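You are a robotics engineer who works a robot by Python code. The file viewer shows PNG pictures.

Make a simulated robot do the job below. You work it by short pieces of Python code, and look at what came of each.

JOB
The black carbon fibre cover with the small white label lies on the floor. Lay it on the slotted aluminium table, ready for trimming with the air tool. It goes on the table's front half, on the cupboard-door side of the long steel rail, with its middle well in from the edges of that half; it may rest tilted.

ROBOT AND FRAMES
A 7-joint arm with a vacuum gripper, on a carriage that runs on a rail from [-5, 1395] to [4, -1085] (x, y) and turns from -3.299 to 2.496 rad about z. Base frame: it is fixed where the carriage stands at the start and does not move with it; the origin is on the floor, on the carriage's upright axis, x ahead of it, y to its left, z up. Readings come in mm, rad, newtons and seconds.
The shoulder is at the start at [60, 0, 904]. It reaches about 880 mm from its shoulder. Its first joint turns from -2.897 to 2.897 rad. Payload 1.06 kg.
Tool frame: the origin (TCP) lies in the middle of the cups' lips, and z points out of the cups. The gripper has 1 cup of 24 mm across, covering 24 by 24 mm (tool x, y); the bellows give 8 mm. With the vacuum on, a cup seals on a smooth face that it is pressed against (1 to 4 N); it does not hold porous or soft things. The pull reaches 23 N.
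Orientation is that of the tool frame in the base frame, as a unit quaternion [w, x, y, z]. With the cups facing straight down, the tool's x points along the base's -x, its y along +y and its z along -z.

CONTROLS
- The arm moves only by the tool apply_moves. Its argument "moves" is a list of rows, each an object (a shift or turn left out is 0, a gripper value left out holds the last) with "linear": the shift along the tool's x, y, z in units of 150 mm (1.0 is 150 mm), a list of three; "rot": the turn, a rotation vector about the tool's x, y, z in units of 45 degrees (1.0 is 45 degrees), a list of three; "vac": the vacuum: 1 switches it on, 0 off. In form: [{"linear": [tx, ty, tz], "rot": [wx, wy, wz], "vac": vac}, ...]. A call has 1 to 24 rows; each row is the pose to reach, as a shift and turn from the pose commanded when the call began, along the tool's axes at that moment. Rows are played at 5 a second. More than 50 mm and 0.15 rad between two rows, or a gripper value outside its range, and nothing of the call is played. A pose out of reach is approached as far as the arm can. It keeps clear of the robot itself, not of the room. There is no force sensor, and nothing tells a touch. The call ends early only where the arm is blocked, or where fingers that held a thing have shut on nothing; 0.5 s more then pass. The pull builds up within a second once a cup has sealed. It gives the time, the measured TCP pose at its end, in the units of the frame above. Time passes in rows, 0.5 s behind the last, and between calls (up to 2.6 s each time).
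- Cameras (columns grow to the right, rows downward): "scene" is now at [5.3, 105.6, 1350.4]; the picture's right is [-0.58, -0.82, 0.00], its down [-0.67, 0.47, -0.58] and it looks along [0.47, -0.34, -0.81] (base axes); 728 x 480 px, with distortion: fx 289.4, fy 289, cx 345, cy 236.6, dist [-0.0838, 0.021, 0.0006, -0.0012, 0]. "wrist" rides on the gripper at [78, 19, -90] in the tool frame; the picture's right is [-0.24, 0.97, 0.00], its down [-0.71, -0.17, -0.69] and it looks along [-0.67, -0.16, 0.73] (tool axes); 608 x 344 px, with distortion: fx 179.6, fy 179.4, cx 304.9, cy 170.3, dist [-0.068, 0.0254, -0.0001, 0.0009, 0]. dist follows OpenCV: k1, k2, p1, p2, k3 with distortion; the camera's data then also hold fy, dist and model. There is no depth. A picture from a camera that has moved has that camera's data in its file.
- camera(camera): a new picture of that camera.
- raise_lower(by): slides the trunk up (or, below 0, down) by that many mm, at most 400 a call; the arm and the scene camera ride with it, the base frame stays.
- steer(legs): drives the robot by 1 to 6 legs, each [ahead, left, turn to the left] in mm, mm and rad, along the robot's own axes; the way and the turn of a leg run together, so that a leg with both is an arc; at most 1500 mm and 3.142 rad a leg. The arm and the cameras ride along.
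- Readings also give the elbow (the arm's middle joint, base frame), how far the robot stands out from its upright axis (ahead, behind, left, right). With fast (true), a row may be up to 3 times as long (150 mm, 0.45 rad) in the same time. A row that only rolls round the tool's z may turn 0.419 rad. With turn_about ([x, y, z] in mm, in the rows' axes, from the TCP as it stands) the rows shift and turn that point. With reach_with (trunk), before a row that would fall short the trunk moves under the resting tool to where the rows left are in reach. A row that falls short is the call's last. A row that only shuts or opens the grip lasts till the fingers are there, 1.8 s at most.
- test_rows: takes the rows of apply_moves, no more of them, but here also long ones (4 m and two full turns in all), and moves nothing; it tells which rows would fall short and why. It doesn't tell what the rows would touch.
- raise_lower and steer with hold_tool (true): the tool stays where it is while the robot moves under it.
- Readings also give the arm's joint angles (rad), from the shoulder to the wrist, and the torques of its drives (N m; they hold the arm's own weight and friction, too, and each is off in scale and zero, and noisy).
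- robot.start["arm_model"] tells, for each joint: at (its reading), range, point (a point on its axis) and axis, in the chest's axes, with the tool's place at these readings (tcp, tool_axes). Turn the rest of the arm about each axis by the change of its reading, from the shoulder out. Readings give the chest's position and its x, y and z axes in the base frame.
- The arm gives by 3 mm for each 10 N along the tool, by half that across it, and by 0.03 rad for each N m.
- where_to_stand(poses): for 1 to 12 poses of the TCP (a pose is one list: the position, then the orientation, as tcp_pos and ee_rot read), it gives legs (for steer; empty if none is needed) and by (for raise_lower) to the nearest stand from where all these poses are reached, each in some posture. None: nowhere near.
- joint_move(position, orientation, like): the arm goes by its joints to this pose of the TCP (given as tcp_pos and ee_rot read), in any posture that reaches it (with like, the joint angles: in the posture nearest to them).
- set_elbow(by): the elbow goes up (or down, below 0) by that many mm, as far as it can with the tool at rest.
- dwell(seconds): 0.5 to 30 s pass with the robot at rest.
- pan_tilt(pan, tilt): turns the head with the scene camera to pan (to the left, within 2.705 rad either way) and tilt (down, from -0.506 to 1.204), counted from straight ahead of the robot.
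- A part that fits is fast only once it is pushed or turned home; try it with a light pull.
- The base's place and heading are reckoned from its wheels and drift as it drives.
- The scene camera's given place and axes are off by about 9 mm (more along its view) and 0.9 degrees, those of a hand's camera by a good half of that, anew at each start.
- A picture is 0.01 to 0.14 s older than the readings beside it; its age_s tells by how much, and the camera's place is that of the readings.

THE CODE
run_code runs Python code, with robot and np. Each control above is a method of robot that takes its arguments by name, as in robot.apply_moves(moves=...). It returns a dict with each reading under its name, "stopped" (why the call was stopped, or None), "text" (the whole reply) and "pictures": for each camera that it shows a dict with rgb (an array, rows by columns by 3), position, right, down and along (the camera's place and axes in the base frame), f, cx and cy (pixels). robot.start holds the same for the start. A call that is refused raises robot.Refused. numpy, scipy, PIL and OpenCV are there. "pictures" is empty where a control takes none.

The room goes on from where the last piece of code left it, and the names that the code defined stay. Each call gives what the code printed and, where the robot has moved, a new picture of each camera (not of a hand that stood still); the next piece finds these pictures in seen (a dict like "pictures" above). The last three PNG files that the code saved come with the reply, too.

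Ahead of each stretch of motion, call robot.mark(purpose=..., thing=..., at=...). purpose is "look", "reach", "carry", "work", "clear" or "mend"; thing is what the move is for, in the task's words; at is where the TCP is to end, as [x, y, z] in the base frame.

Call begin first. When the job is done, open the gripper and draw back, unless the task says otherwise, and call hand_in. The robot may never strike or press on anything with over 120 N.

Request:
begin()

```text
The code runs in /workdir/runs/start0.
t: 0.0
tcp_pos: [400.9, -254.2, 1190.4]
ee_rot: [-0.001, 0.001, 1.0, 0.0]
joint angles: [0.653, 0.26, 0.019, 0.895, -0.005, 1.984, -0.635]
joint torques: [0.32, -10.07, -0.84, -3.93, 0.12, 0.07, -0.09]
elbow: [158.5, -73.8, 1214.2]
trunk travel left (down, up): [-311.0, 279.0]
robot x, y, heading: [-1.1, -2.7, -0.006]
stands out: [455.0, 223.0, 1605.0, 1296.0]
chest position: [1.0, -0.9, 903.5]
chest axes: [[1.0, 0.0, 0.0], [0.0, 1.0, 0.0], [0.0, 0.0, 1.0]]
head pan, tilt: [-0.616, 0.953]
at 0 s; pictures: scene, wrist
```

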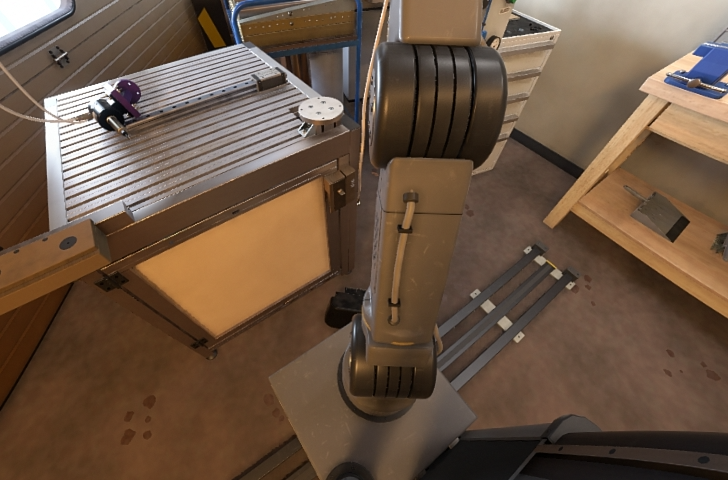

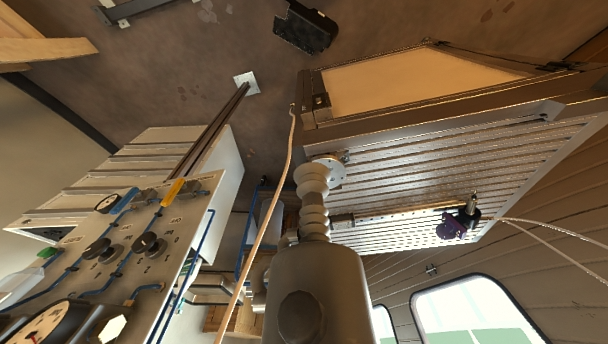

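```python
import json
s=robot.start
for k,v in s.items():
    if k not in('pictures',):
        print(k,':',v)
for k,p in s['pictures'].items():
    print(k,{a:b for a,b in p.items() if a!='rgb'})
from PIL import Image
for k,p in s['pictures'].items():
    im=Image.fromarray(p['rgb']); im.resize((im.width*2,im.height*2),Image.LANCZOS).save(f'{k}0.png')
```

```text
stopped : None
text : t: 0.0
tcp_pos: [400.9, -254.2, 1190.4]
ee_rot: [-0.001, 0.001, 1.0, 0.0]
joint angles: [0.653, 0.26, 0.019, 0.895, -0.005, 1.984, -0.635]
joint torques: [0.32, -10.07, -0.84, -3.93, 0.12, 0.07, -0.09]
elbow: [158.5, -73.8, 1214.2]
trunk travel left (down, up): [-311.0, 279.0]
robot x, y, heading: [-1.1, -2.7, -0.006]
stands out: [455.0, 223.0, 1605.0, 1296.0]
chest position: [1.0, -0.9, 903.5]
chest axes: [[1.0, 0.0, 0.0], [0.0, 1.0, 0.0], [0.0, 0.0, 1.0]]
head pan, tilt: [-0.616, 0.953]
t : 0.0
tcp_pos : [400.9, -254.2, 1190.4]
ee_rot : [-0.001, 0.001, 1.0, 0.0]
joint angles : [0.653, 0.26, 0.019, 0.895, -0.005, 1.984, -0.635]
joint torques : [0.32, -10.07, -0.84, -3.93, 0.12, 0.07, -0.09]
elbow : [158.5, -73.8, 1214.2]
trunk travel left (down, up) : [-311.0, 279.0]
robot x, y, heading : [-1.1, -2.7, -0.006]
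stands out : [455.0, 223.0, 1605.0, 1296.0]
chest position : [1.0, -0.9, 903.5]
chest axes : [[1.0, 0.0, 0.0], [0.0, 1.0, 0.0], [0.0, 0.0, 1.0]]
head pan, tilt : [-0.616, 0.953]
arm_model : {'at': [0.65188, 0.26058, 0.01937, 0.89588, -0.00541, 1.98514, -0.63565], 'range': [[-2.86234, 2.86234], [-1.46608, 2.05949], [-2.56563, 2.56563], [0.03491, 2.56563], [-2.86234, 2.86234], [-2.00713, 2.00713], [-3.00197, 3.00197]], 'point': [[60.0, 0.0, -163.7], [60.0, 0.0, 0.0], [80.4, -15.5, 96.1], [156.7, -72.9, 310.6], [226.6, -124.7, 389.3], [400.7, -253.2, 484.4], [400.7, -253.2, 414.4]], 'axis': [[0.0, 0.0, -1.0], [0.6067, 0.7949, 0.0], [0.2049, -0.1564, 0.9662], [0.5918, 0.8061, 0.005], [0.7367, -0.5434, 0.4025], [0.5936, 0.8048, 0.0], [0.0, 0.0, -1.0]], 'slides': [False, False, False, False, False, False, False], 'tcp': [400.7, -253.2, 286.4], 'tool_axes': [[-1.0, -0.0001, 0.0], [-0.0001, 1.0, 0.0], [0.0, 0.0, -1.0]]}
scene {'position': array([   5.3,  105.6, 1350.4]), 'right': array([-0.5779, -0.8161,  0.    ]), 'down': array([-0.665 ,  0.4709, -0.5796]), 'along': array([ 0.473 , -0.335 , -0.8149]), 'f': 289.4, 'cx': 345.0, 'cy': 236.6, 'fy': 289.0, 'dist': array([-0.0838,  0.021 ,  0.0006, -0.0012,  0.    ]), 'model': 'radial', 'age_s': 0.019}
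wrist {'position': array([ 323.8, -235. , 1279.9]), 'right': array([ 2.360e-01,  9.718e-01, -2.000e-04]), 'down': array([ 0.7083, -0.1719,  0.6846]), 'along': array([ 0.6652, -0.1618, -0.729 ]), 'f': 179.6, 'cx': 304.9, 'cy': 170.3, 'fy': 179.4, 'dist': array([-0.068 ,  0.0254, -0.0001,  0.0009,  0.    ]), 'model': 'radial', 'age_s': 0.035}
at 0 s; pictures: scene0.png, wrist0.png
```

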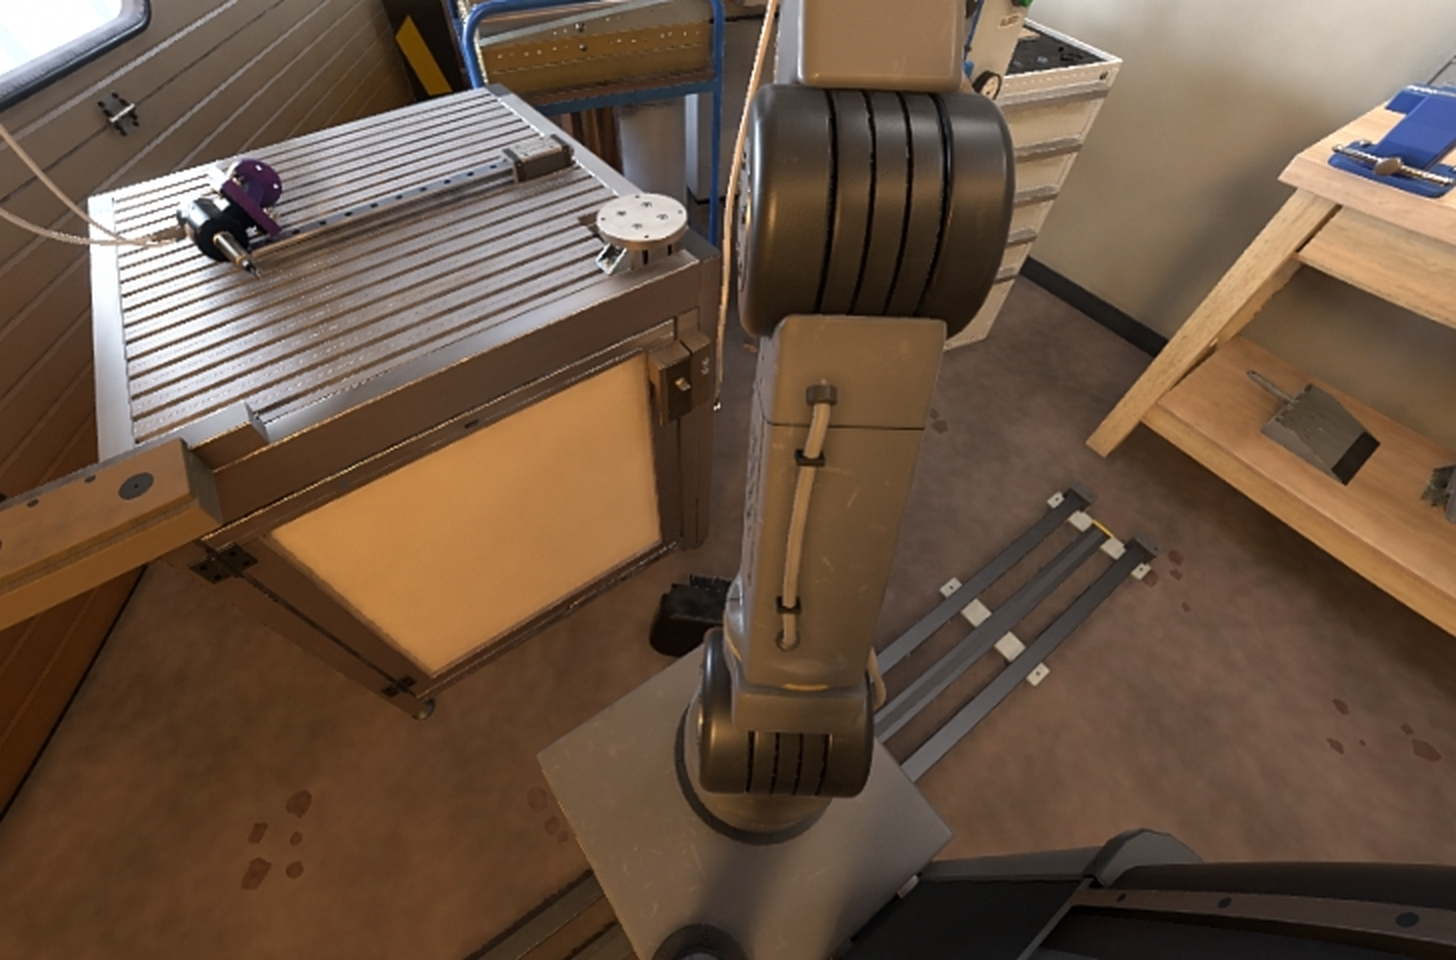

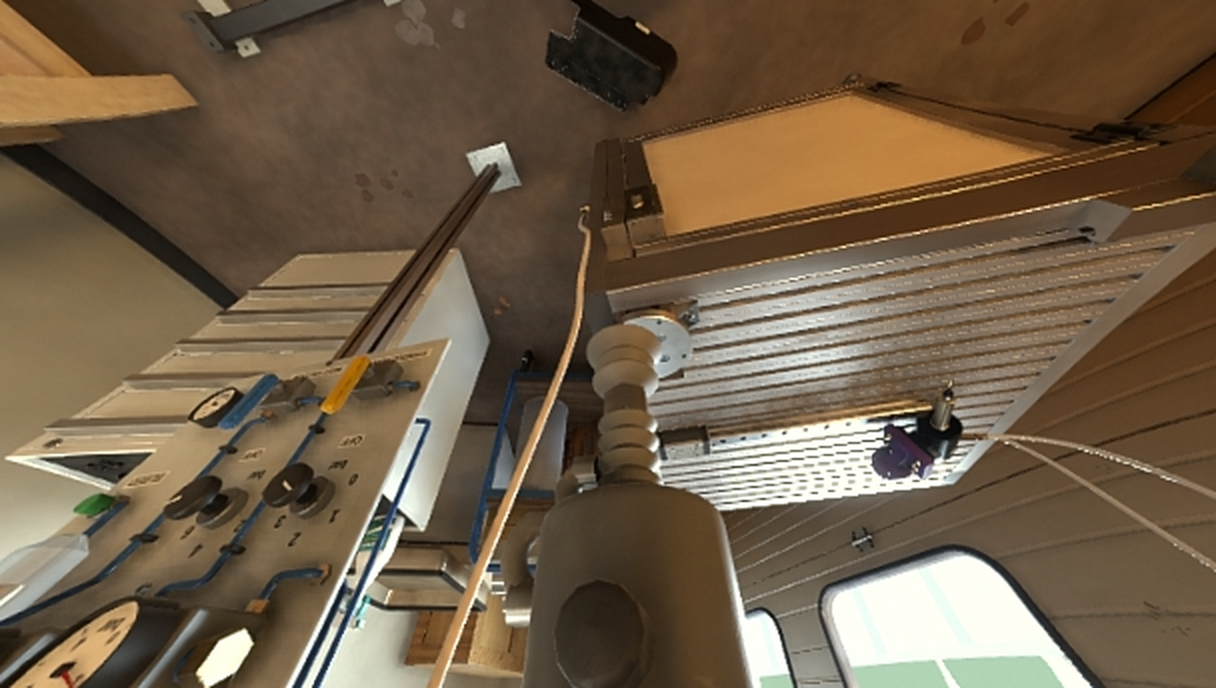

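```python
import cv2
from scipy.spatial.transform import Rotation as Rot
def K(p): return np.array([[p['f'],0,p['cx']],[0,p.get('fy',p['f']),p['cy']],[0,0,1.]])
def Rc(p): return np.stack([p['right'],p['down'],p['along']],1)
def ray(p,u,v):
    x=cv2.undistortPointsIter(np.array([[[u,v]]],float),K(p),np.array(p['dist']),None,None,(3,100,1e-9))[0,0]
    d=Rc(p)@np.array([x[0],x[1],1]); return np.array(p['position'],float),d/np.linalg.norm(d)
def onz(p,u,v,z):
    o,d=ray(p,u,v); return o+d*(z-o[2])/d[2]
def proj(p,X):
    X=np.atleast_2d(np.array(X,float)); Xc=(X-p['position'])@Rc(p)
    return cv2.projectPoints(Xc,np.zeros(3),np.zeros(3),K(p),np.array(p['dist']))[0][:,0]
def tri(obs):
    A=np.zeros((3,3));b=np.zeros(3);rs=[]
    for p,u,v in obs:
        o,d=ray(p,u,v);M=np.eye(3)-np.outer(d,d);A+=M;b+=M@o;rs.append((o,M))
    X=np.linalg.solve(A,b)
    return X.round(1),[round(float(np.linalg.norm(M@(X-o))),1) for o,M in rs]
def crop(p,x0,y0,x1,y1,s,name,gamma=1.0,grid=10):
    from PIL import ImageDraw
    a=p['rgb'][y0:y1,x0:x1].astype(float)/255
    a=(a**gamma*255).astype(np.uint8)
    im=Image.fromarray(a).resize(((x1-x0)*s,(y1-y0)*s),Image.BICUBIC)
    d=ImageDraw.Draw(im)
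    if grid:
        for x in range((x0//grid+1)*grid,x1,grid):
            X=(x-x0+.5)*s; d.line([(X,0),(X,6)],fill='yellow'); d.text((X-8,7),str(x),fill='yellow')
        for y in range((y0//grid+1)*grid,y1,grid):
            Y=(y-y0+.5)*s; d.line([(0,Y),(6,Y)],fill='yellow'); d.text((8,Y-5),str(y),fill='yellow')
    im.save(name)
S0=s['pictures']['scene'];W0=s['pictures']['wrist']
np.set_printoptions(suppress=True,precision=3)
crop(W0,255,0,355,70,12,'a.png',0.5)
crop(S0,305,270,385,345,12,'b.png',0.5)
for u,v in [(273,32),(312,55),(338,30),(290,1),(321,14),(305,28)]:
    print(u,v,onz(W0,u,v,0),onz(W0,u,v,50))
print('post',onz(W0,247,83,0))
print('disc',tri([(S0,320.5,108),(W0,328,172)]))
print('tool',tri([(S0,128,137),(W0,474,192)]))
print('door corner tr',tri([(S0,322,177),(W0,333,117)]))
print('door corner bl',tri([(S0,216,337),(W0,426,47)]))
print('door corner br',tri([(S0,330,271),(W0,321,71)]))
print('door corner tl',tri([(S0,135,267),(W0,527,76)]))
print('table far left',tri([(S0,44,98),(W0,478,242)]))
```

```text
273 32 [ 380.219 -439.646    0.   ] [ 378.015 -431.652   50.   ]
312 55 [ 549.393 -245.353   -0.   ] [ 540.58  -244.949   50.   ]
338 30 [459.91  -73.186   0.   ] [454.593 -79.507  50.   ]
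290 1 [ 275.246 -305.696    0.   ] [ 277.142 -302.934   50.   ]
321 14 [ 366.692 -155.495    0.   ] [ 365.017 -158.601   50.   ]
305 28 [ 406.626 -255.511    0.   ] [ 403.39 -254.71   50.  ]
post [ 605.25  -709.931    0.   ]
disc (array([ 647.5, -257.9,  932. ]), [11.5, 11.5])
tool (array([893.6, 210.7, 899.7]), [7.4, 7.4])
door corner tr (array([ 599.4, -216.3,  735. ]), [11.1, 11.1])
door corner bl (array([614.6, 358.3, 135.2]), [14.7, 14.7])
door corner br (array([ 613. , -218.8,  109.1]), [14.5, 14.5])
door corner tl (array([608.7, 346.4, 726.8]), [7.3, 7.3])
table far left (array([1378.5,  421.2,  880.4]), [9.0, 9.0])
at 0 s; pictures: a.png, b.png
```

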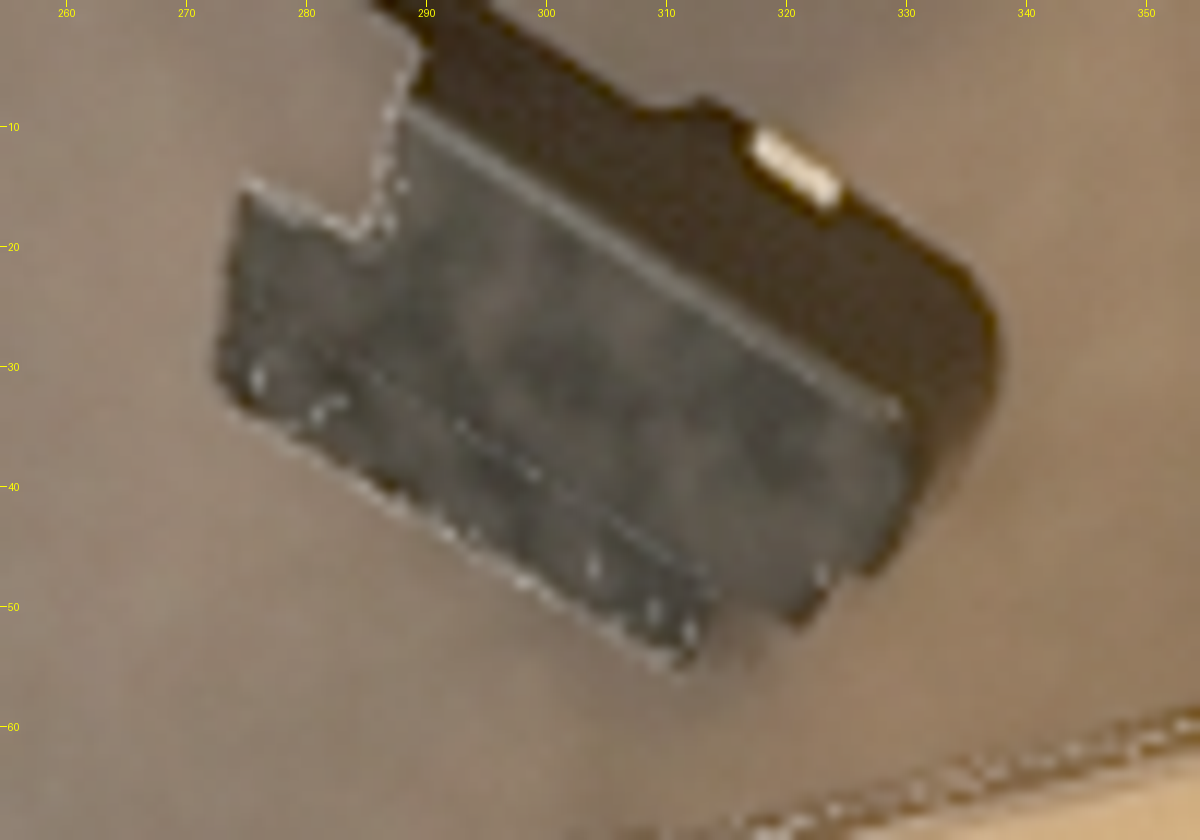

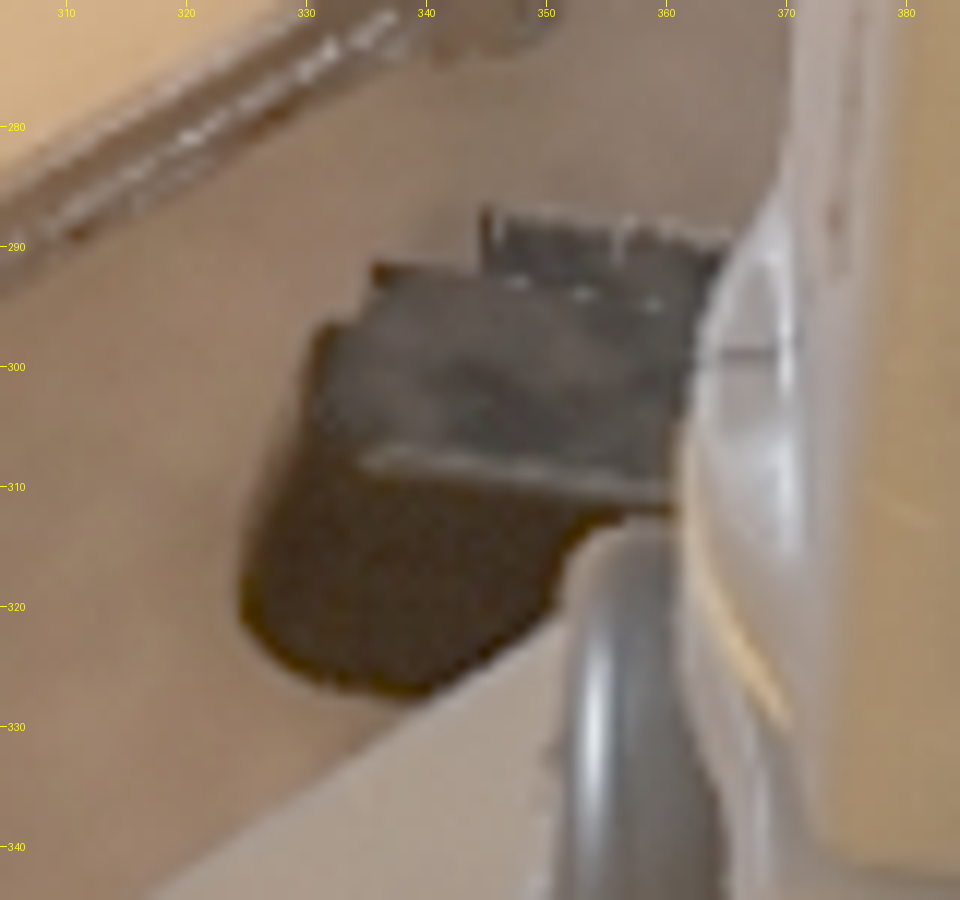

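```python
for a,b in [((345,286.5),(311,55)),((335.5,291.5),(321,52)),((331,296.5),(327.5,47.5)),((335,307.5),(329.5,34))]:
    print(tri([(S0,*a),(W0,*b)]))
print('hose end',tri([(S0,358.5,203),(W0,293,104)]))
crop(S0,20,20,400,290,4,'a.png',0.7,20)
crop(W0,270,20,608,280,4,'b.png',0.7,20)
q=[0,0,1,0]
print(robot.where_to_stand(poses=[[410,-260,80]+q])['text'])
print(robot.where_to_stand(poses=[[410,-260,80]+q,[780,30,980]+q,[780,30,1080]+q])['text'])
print(robot.where_to_stand(poses=[[780,30,980]+q,[780,30,1080]+q])['text'])
```

```text
(array([ 536.8, -258.1,   14.3]), [11.0, 11.0])
(array([ 530.2, -196.6,   43.7]), [10.8, 10.8])
(array([ 511.2, -157.9,   70.6]), [11.6, 11.6])
(array([ 448.5, -138.7,   88.4]), [11.6, 11.6])
hose end (array([ 614.4, -372.6,  502. ]), [16.1, 16.1])
legs: []
by: -300.0
legs: None
by: None
legs: None
by: None
at 0 s; pictures: scene, wrist, a.png, b.png
```

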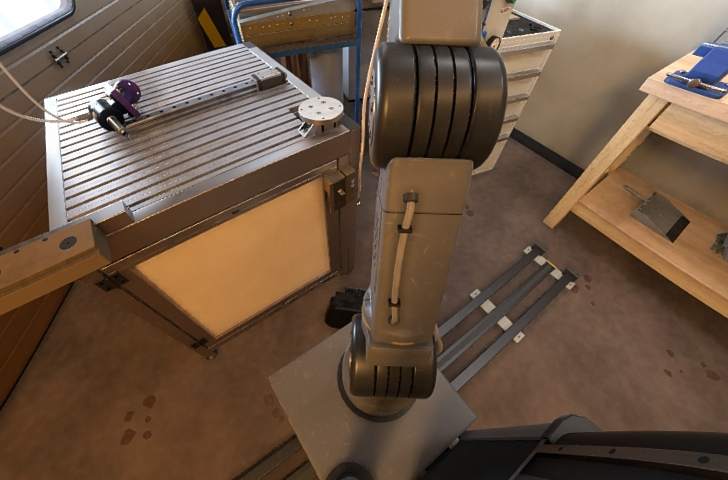

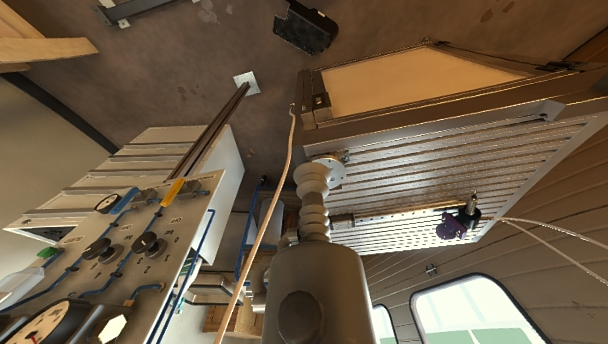

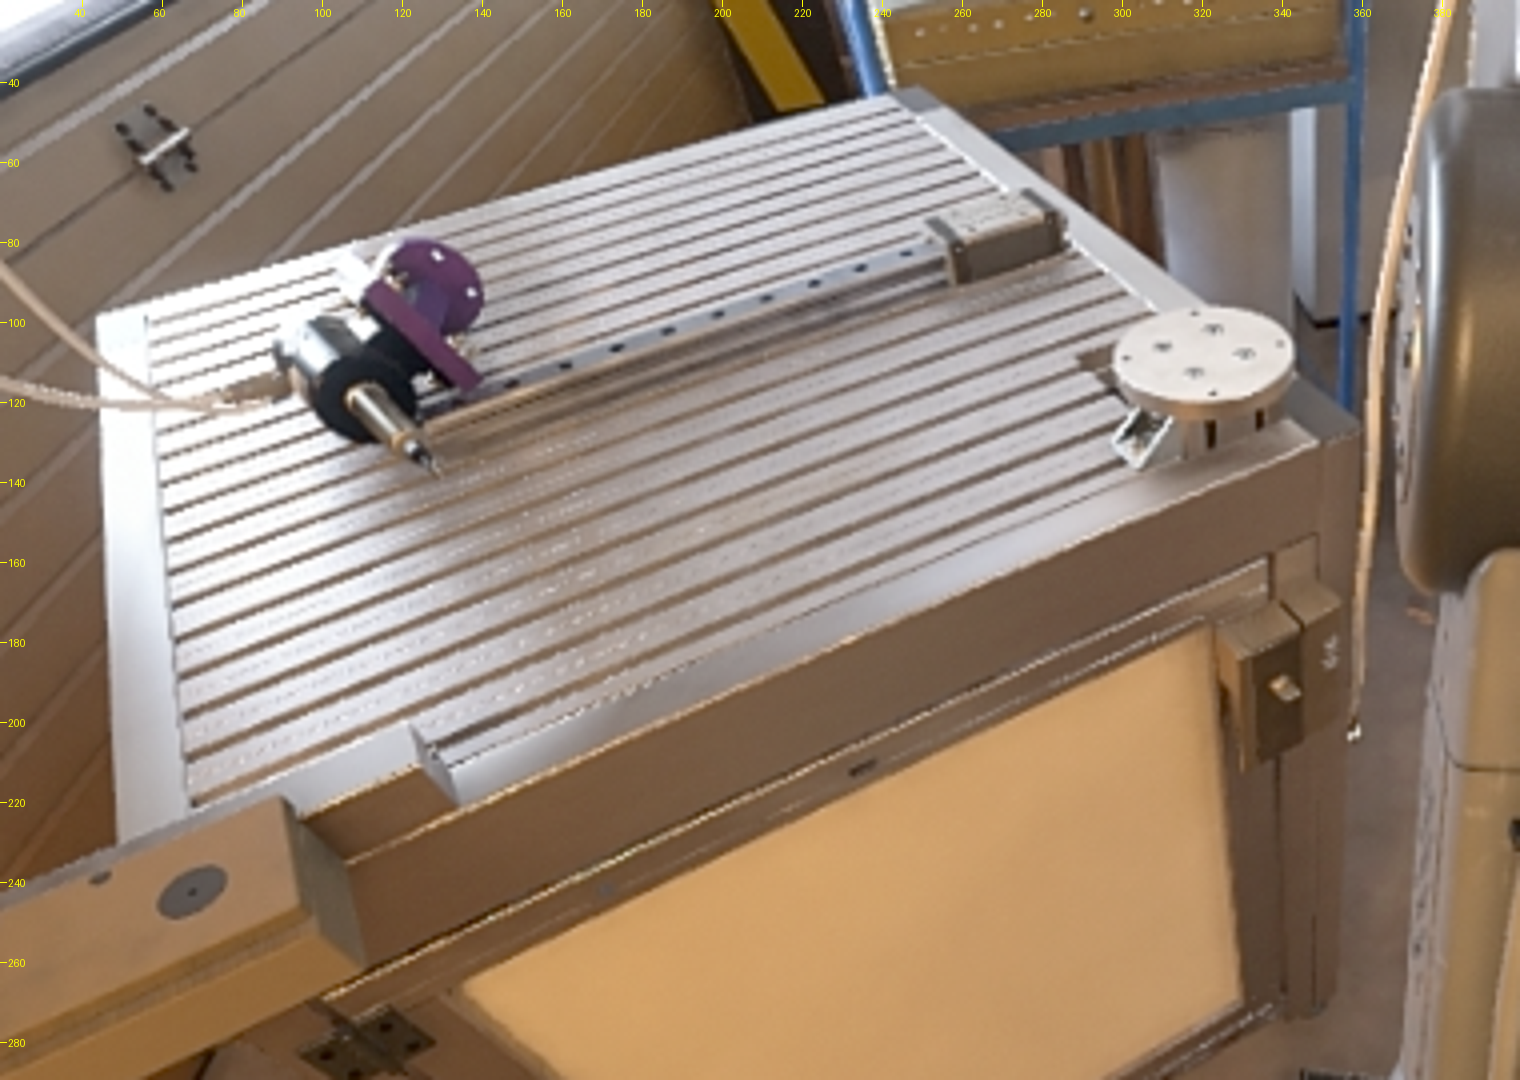

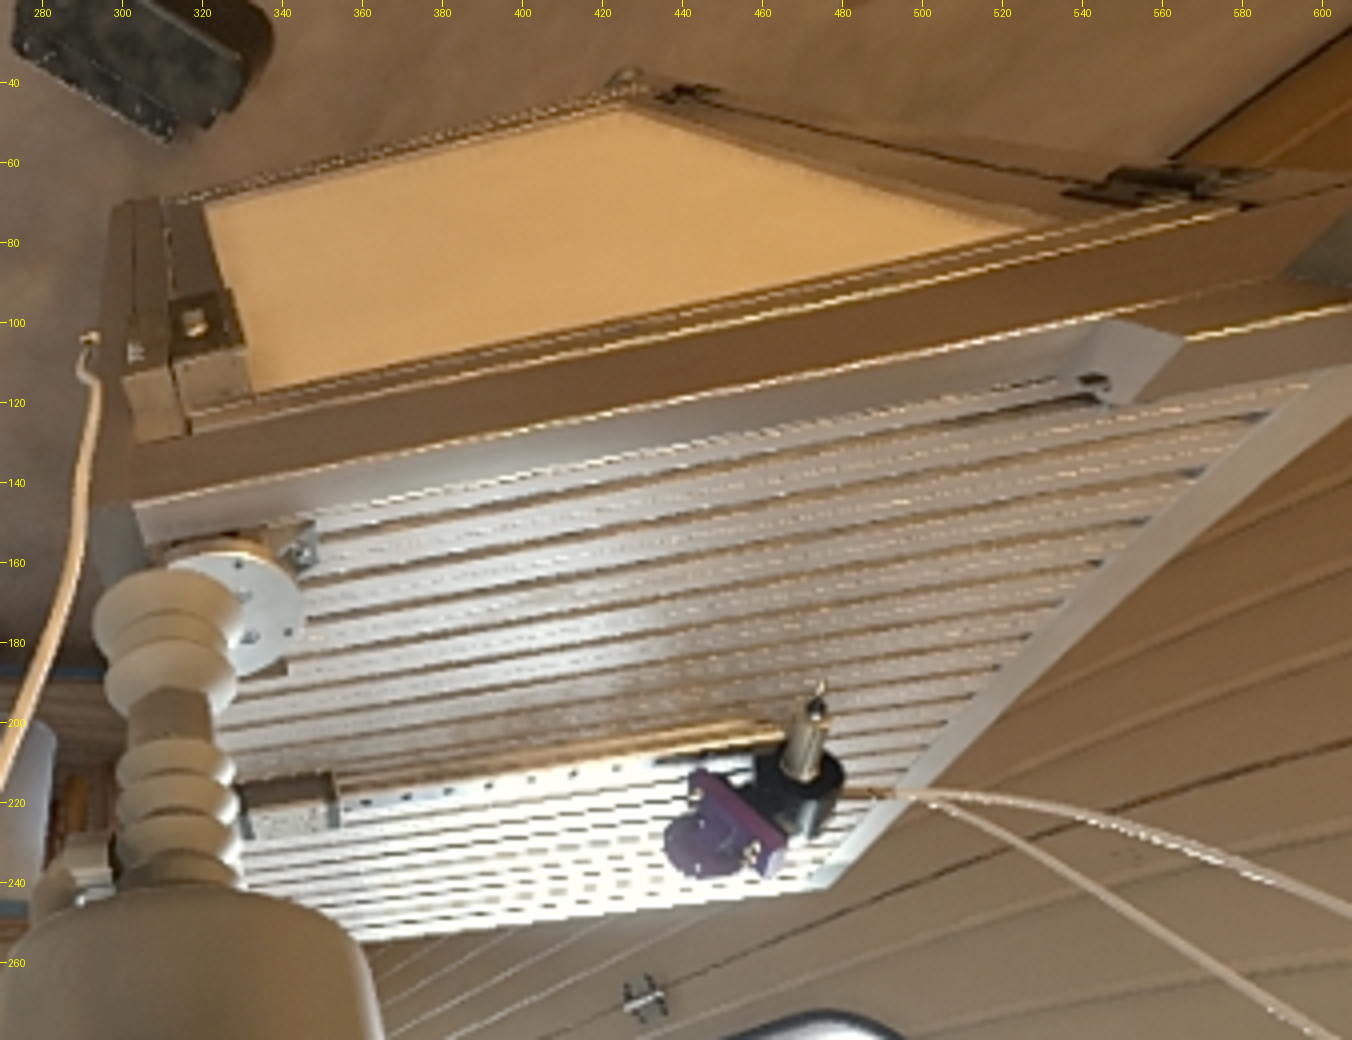

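```python
log=[]
def snap(r,tag):
    W=robot.camera(camera='wrist'); S=robot.camera(camera='scene')
    e=dict(tag=tag,r=r,W=W['pictures']['wrist'],S=S['pictures']['scene']); log.append(e); return e
log.append(dict(tag='start',r=s,W=W0,S=S0))
robot.mark(purpose='reach',thing='black carbon fibre cover',at=[430,-260,70])
r=robot.raise_lower(by=-300)
print(r['text'])
e1=snap(r,'low')
```

```text
t: 4.2
tcp_pos: [400.3, -253.5, 890.7]
ee_rot: [-0.001, 0.001, 1.0, 0.0]
joint angles: [0.651, 0.262, 0.019, 0.894, -0.005, 1.986, -0.635]
joint torques: [0.43, -10.44, -0.64, -3.69, 0.14, -0.01, -0.11]
elbow: [156.4, -72.7, 913.7]
trunk travel left (down, up): [-11.0, 579.0]
robot x, y, heading: [-1.1, -2.7, -0.006]
stands out: [455.0, 223.0, 1605.0, 1296.0]
chest position: [-0.1, 0.5, 605.0]
chest axes: [[1.0, 0.0, 0.0], [0.0, 1.0, 0.0], [0.0, 0.0, 1.0]]
head pan, tilt: [-0.616, 0.953]
at 4 s; pictures: scene, wrist
```

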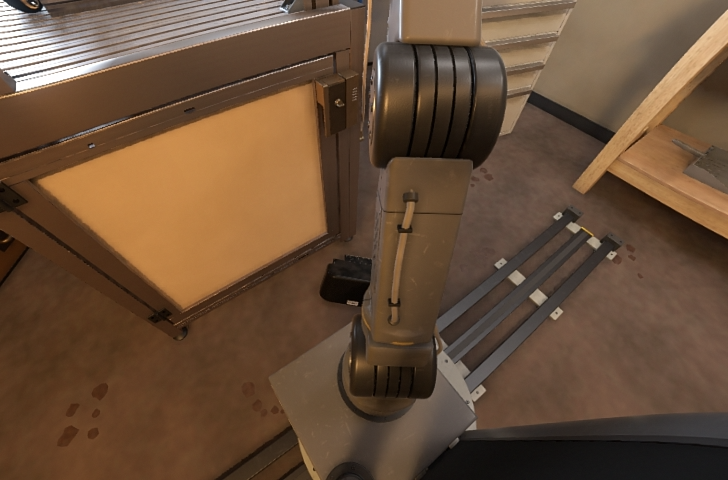

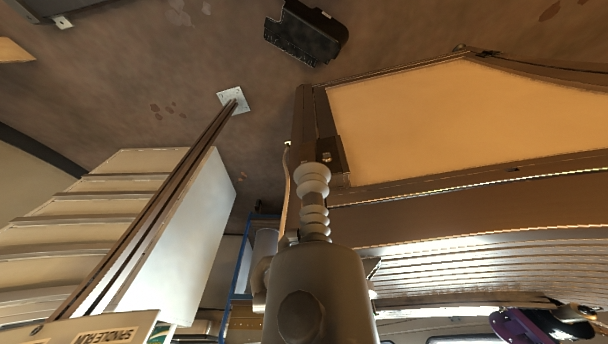

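```python
S1,W1=e1['S'],e1['W']
crop(W1,255,0,360,80,12,'a.png',0.5)
crop(S1,305,240,385,315,12,'b.png',0.5)
crop(S1,0,0,400,350,3,'c.png',0.7,20)
print({a:b for a,b in W1.items() if a!='rgb'});print({a:b for a,b in S1.items() if a!='rgb'})
```

```text
{'position': array([ 323.8, -235.2,  981.3]), 'right': array([ 0.235,  0.972, -0.   ]), 'down': array([ 0.708, -0.171,  0.685]), 'along': array([ 0.666, -0.162, -0.728]), 'f': 179.6, 'cx': 304.9, 'cy': 170.3, 'fy': 179.4, 'dist': array([-0.068,  0.025, -0.   ,  0.001,  0.   ]), 'model': 'radial', 'age_s': 0.016}
{'position': array([   5.3,  105.6, 1051. ]), 'right': array([-0.578, -0.816,  0.   ]), 'down': array([-0.665,  0.471, -0.58 ]), 'along': array([ 0.473, -0.335, -0.815]), 'f': 289.4, 'cx': 345.0, 'cy': 236.6, 'fy': 289.0, 'dist': array([-0.084,  0.021,  0.001, -0.001,  0.   ]), 'model': 'radial', 'age_s': 0.034}
at 4 s; pictures: a.png, b.png, c.png
```

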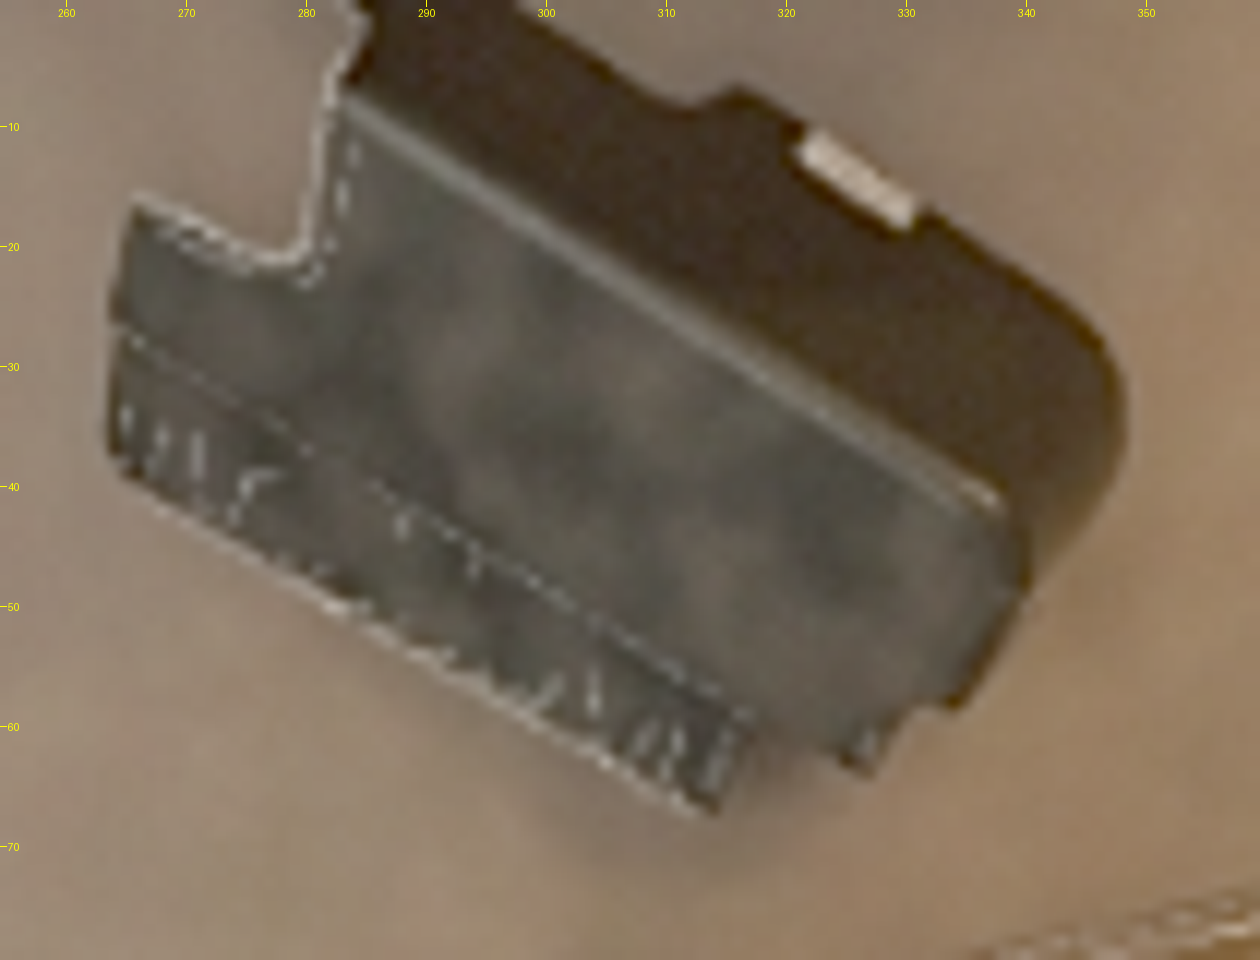

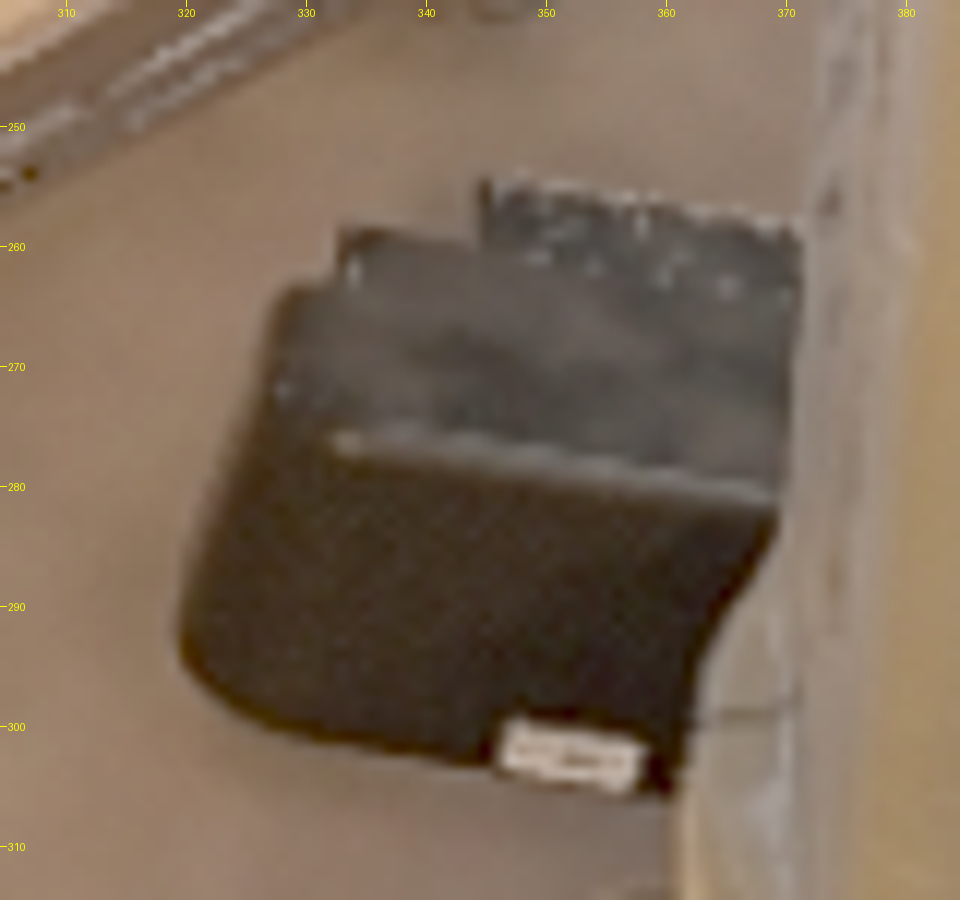

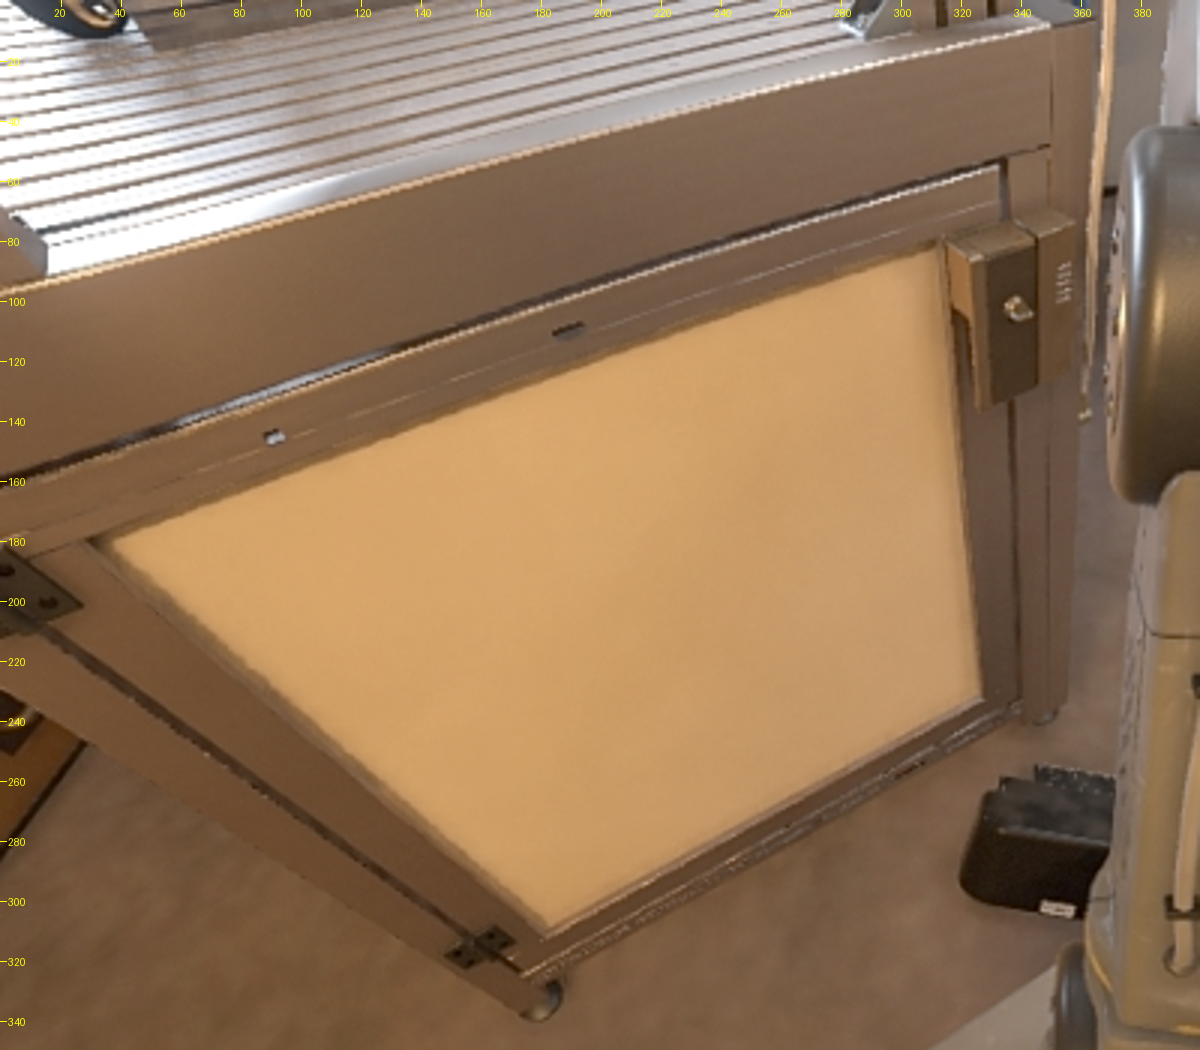

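```python
crop(W1,270,20,608,344,4,'a.png',0.7,20)
crop(W1,0,0,300,200,4,'b.png',0.7,20)
crop(W0,60,0,300,200,5,'c.png',0.7,20)
```

```text
at 4 s; pictures: a.png, b.png, c.png
```

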